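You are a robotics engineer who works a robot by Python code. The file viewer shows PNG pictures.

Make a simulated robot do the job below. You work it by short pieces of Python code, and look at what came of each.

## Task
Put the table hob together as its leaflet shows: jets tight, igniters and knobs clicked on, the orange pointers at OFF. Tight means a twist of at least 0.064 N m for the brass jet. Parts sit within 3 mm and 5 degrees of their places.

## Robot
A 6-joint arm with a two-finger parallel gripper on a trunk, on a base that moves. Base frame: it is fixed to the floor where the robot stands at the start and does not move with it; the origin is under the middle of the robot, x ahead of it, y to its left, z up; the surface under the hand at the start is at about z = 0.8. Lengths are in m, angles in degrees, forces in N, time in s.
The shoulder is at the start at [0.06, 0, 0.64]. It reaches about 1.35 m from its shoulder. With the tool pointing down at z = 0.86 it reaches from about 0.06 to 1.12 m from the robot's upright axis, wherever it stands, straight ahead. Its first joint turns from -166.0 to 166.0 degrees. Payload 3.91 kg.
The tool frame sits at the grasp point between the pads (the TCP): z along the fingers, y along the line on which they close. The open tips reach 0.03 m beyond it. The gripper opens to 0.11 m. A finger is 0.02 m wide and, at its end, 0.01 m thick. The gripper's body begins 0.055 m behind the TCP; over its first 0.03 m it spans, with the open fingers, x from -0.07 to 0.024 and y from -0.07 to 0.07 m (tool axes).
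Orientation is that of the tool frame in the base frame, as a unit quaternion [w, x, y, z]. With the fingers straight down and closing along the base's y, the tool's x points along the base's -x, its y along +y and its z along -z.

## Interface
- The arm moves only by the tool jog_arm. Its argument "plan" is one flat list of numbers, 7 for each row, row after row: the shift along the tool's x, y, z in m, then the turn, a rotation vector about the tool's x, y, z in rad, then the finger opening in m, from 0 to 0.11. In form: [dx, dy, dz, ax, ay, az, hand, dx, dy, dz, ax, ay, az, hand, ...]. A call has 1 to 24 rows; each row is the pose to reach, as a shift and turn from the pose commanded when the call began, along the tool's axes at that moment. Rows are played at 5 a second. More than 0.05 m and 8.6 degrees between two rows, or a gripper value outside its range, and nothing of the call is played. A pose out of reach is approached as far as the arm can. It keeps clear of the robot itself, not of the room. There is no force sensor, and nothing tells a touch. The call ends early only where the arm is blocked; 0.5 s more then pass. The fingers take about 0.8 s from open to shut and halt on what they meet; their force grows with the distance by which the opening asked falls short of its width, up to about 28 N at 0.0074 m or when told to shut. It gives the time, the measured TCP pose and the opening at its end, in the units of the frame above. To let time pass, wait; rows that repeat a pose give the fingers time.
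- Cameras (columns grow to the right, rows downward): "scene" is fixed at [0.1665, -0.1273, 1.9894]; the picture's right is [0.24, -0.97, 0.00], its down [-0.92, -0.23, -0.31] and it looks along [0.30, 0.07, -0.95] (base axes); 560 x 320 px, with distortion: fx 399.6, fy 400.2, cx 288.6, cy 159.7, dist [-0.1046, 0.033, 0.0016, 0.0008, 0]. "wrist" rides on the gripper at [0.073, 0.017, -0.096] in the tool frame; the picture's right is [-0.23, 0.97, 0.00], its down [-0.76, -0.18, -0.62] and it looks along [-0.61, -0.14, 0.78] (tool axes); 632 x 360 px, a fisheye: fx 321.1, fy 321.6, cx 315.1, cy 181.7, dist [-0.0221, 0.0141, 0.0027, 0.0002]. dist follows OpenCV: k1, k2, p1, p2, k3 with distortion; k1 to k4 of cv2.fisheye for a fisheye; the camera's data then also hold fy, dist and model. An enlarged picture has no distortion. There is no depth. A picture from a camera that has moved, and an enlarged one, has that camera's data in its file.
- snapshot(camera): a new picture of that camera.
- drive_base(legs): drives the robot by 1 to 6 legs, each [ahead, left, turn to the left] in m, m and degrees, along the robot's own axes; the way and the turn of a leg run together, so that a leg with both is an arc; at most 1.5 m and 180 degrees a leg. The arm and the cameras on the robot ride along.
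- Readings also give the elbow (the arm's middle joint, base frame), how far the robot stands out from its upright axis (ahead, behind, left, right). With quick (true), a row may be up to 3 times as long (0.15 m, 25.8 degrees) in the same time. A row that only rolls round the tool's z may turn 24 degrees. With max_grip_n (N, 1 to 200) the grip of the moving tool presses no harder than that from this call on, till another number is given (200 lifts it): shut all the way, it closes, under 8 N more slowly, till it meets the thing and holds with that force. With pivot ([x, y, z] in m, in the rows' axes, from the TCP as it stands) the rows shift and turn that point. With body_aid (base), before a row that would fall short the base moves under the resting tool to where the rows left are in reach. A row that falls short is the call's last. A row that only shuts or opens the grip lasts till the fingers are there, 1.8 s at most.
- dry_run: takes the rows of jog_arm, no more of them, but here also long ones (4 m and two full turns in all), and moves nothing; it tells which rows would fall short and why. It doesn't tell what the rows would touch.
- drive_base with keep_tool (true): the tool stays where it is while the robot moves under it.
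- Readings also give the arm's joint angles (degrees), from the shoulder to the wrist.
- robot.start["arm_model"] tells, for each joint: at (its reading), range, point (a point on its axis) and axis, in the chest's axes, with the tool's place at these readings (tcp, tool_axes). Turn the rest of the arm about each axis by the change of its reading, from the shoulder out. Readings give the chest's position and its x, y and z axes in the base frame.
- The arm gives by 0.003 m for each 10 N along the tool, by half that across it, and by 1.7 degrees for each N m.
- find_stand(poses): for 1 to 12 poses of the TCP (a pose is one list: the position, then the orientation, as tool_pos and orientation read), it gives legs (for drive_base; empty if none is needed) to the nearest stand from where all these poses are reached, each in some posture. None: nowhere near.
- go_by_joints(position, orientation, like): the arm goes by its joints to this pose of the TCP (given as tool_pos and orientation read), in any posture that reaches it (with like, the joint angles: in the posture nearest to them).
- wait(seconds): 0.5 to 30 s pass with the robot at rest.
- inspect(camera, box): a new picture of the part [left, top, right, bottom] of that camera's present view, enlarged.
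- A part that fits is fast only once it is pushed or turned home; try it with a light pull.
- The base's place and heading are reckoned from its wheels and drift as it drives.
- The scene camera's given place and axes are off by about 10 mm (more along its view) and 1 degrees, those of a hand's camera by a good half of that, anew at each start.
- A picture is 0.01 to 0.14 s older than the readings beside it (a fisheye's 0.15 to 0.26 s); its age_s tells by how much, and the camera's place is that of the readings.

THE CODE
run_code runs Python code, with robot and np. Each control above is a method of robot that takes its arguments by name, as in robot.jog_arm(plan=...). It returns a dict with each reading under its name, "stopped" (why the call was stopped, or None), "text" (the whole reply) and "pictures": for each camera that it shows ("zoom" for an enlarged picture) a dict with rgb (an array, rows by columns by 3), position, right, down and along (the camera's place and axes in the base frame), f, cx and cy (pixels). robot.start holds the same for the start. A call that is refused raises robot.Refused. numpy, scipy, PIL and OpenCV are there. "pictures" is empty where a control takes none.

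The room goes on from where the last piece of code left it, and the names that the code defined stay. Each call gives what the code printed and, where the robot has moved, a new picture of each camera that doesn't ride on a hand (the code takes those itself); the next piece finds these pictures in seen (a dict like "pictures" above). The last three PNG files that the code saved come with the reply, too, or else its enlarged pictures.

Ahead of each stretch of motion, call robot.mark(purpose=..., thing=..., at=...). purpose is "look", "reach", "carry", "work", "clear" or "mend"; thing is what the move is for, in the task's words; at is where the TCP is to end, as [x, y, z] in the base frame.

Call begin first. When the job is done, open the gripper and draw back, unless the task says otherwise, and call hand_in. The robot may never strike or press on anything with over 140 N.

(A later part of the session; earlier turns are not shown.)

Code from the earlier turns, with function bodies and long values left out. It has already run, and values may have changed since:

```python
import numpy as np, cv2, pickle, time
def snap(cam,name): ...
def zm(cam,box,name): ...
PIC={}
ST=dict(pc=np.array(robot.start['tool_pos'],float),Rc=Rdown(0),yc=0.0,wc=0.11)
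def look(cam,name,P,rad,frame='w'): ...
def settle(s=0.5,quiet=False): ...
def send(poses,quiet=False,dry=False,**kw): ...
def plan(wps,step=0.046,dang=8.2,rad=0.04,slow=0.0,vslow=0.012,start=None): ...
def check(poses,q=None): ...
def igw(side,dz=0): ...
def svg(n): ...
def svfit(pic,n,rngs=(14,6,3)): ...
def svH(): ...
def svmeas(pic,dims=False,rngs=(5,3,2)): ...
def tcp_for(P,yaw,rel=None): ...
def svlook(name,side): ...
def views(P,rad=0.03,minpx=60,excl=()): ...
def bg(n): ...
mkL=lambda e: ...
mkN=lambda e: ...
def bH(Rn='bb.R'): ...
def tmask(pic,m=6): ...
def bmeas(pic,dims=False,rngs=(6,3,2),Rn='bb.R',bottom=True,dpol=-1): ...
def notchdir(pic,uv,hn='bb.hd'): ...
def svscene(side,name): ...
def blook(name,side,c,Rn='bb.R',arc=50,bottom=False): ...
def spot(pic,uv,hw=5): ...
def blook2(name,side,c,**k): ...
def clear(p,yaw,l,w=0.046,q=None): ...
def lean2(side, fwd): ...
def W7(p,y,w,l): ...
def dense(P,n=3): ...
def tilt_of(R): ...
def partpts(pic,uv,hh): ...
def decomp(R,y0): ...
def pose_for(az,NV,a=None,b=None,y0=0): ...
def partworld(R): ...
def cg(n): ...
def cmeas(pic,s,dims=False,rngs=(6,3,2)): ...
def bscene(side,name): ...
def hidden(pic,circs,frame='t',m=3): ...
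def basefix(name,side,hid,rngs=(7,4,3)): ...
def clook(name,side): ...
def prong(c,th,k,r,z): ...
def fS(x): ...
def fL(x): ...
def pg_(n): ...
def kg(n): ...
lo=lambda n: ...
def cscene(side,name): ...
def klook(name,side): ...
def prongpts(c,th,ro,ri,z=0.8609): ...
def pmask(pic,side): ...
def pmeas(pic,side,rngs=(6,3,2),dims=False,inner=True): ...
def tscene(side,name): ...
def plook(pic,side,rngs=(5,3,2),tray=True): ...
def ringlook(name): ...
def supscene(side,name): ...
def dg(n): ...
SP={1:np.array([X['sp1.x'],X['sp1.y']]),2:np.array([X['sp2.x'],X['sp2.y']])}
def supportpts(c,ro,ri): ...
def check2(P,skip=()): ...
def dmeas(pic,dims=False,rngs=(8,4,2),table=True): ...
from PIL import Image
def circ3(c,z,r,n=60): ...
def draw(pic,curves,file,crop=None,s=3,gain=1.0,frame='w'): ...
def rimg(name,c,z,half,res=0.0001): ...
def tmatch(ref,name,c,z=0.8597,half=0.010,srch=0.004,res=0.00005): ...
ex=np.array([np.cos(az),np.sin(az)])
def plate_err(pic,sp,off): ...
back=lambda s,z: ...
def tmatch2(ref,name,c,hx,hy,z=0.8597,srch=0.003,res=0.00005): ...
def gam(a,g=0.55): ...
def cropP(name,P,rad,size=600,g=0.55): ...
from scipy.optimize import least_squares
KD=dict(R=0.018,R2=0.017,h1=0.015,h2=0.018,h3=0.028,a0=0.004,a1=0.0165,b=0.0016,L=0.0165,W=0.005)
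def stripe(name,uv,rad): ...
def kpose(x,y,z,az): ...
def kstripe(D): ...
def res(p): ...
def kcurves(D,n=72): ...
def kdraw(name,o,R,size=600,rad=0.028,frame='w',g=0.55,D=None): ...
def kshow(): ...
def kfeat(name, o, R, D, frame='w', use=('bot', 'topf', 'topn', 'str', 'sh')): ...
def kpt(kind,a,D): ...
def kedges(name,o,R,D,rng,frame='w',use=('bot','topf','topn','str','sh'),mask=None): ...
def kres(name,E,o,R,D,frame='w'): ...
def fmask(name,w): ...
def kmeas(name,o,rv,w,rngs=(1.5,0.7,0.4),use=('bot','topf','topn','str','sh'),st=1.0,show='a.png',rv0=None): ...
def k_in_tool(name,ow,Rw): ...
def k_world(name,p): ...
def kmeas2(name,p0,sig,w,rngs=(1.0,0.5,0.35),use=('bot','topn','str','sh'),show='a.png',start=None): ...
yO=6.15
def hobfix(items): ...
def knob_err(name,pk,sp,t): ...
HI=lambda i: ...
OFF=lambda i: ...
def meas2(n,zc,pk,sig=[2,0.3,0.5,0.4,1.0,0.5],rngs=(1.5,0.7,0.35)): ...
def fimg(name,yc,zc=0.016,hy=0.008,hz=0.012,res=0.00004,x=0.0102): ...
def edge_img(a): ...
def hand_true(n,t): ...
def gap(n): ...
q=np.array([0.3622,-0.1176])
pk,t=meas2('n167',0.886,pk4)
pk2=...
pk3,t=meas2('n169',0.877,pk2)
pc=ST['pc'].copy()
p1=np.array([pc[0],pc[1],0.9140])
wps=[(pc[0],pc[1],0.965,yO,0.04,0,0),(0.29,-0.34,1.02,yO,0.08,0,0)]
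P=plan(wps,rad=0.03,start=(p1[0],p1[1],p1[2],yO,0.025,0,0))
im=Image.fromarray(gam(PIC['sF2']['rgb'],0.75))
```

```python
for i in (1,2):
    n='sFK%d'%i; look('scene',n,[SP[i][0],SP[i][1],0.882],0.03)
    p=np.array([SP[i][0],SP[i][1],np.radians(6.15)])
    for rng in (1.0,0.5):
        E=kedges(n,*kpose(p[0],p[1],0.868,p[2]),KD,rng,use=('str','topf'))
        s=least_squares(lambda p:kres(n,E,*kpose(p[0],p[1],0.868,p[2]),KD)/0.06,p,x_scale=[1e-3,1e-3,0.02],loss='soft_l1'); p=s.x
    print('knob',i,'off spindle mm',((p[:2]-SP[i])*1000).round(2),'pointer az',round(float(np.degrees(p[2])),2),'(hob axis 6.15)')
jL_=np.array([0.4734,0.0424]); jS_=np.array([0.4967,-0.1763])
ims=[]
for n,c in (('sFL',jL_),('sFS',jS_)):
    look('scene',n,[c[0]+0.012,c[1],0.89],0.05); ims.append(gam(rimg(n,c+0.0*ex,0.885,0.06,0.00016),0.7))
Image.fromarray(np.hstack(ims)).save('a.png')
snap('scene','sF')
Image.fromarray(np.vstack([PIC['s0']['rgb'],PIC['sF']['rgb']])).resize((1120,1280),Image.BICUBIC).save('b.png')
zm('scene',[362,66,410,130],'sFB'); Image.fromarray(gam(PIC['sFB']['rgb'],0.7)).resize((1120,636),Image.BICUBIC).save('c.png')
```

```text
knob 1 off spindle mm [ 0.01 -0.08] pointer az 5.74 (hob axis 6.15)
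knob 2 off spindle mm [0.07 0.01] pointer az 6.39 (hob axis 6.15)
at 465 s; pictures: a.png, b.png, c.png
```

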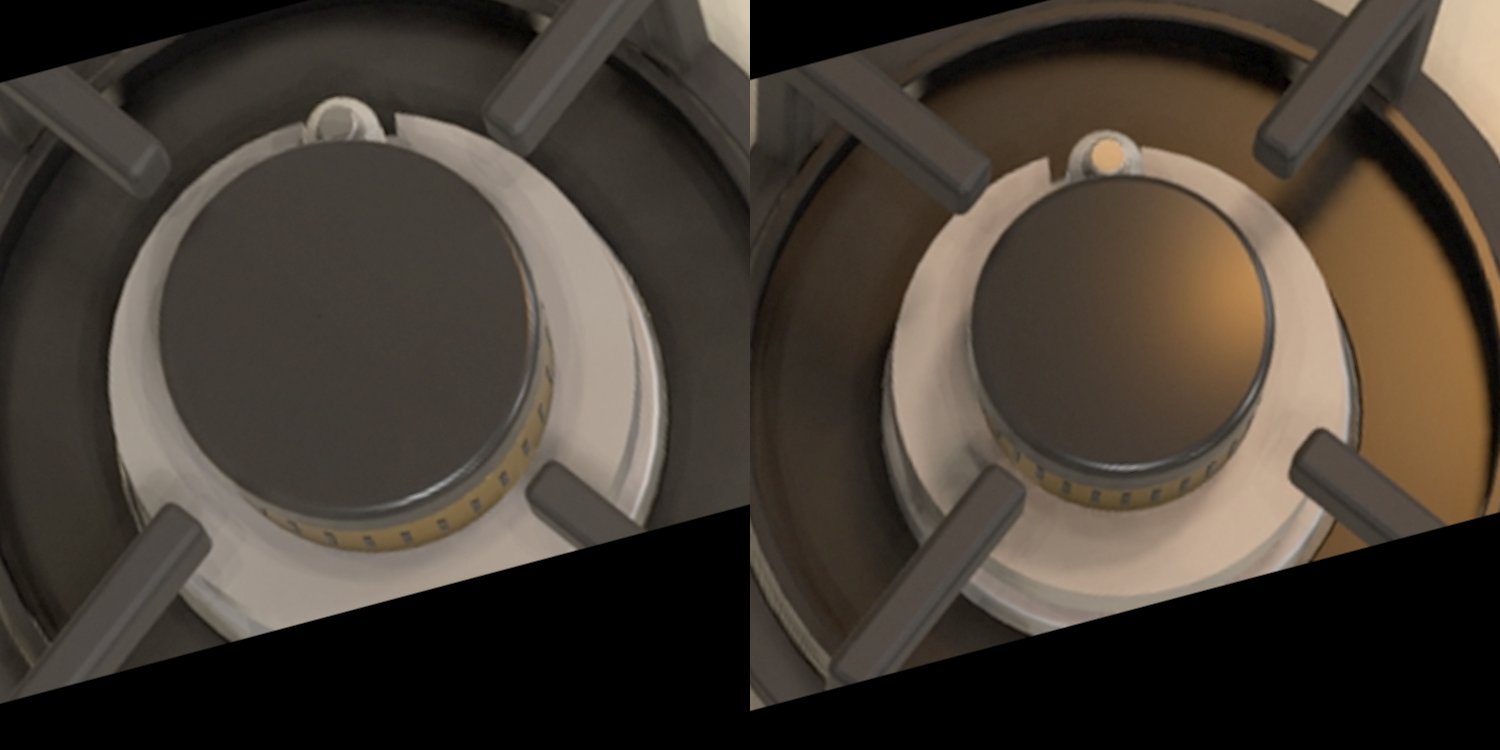

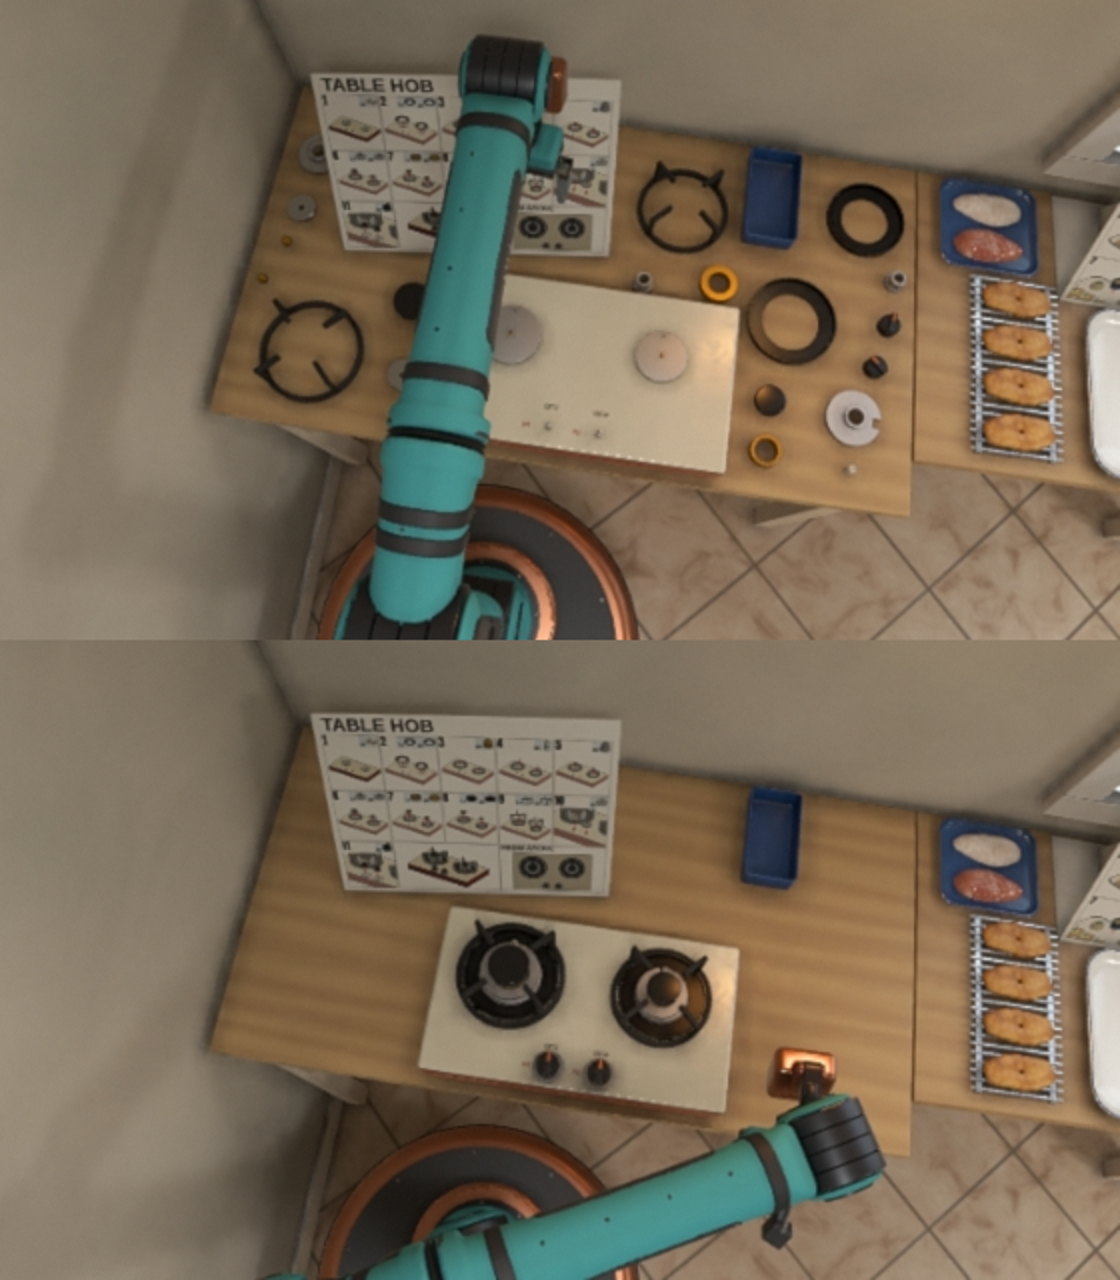

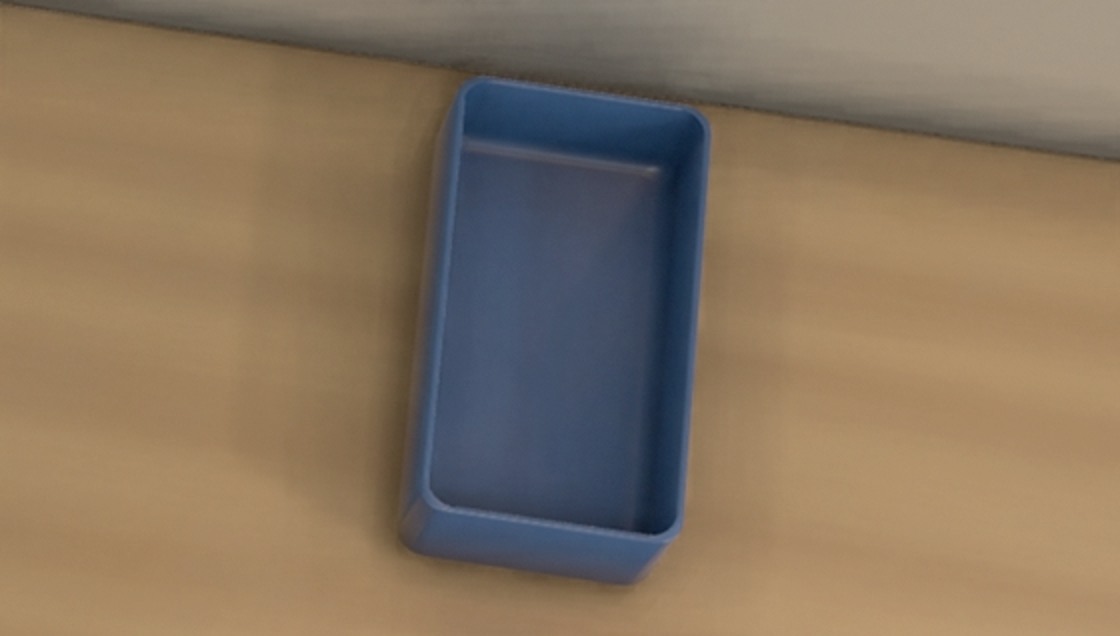

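Request:
hand_in()

```text
Handed in.
```

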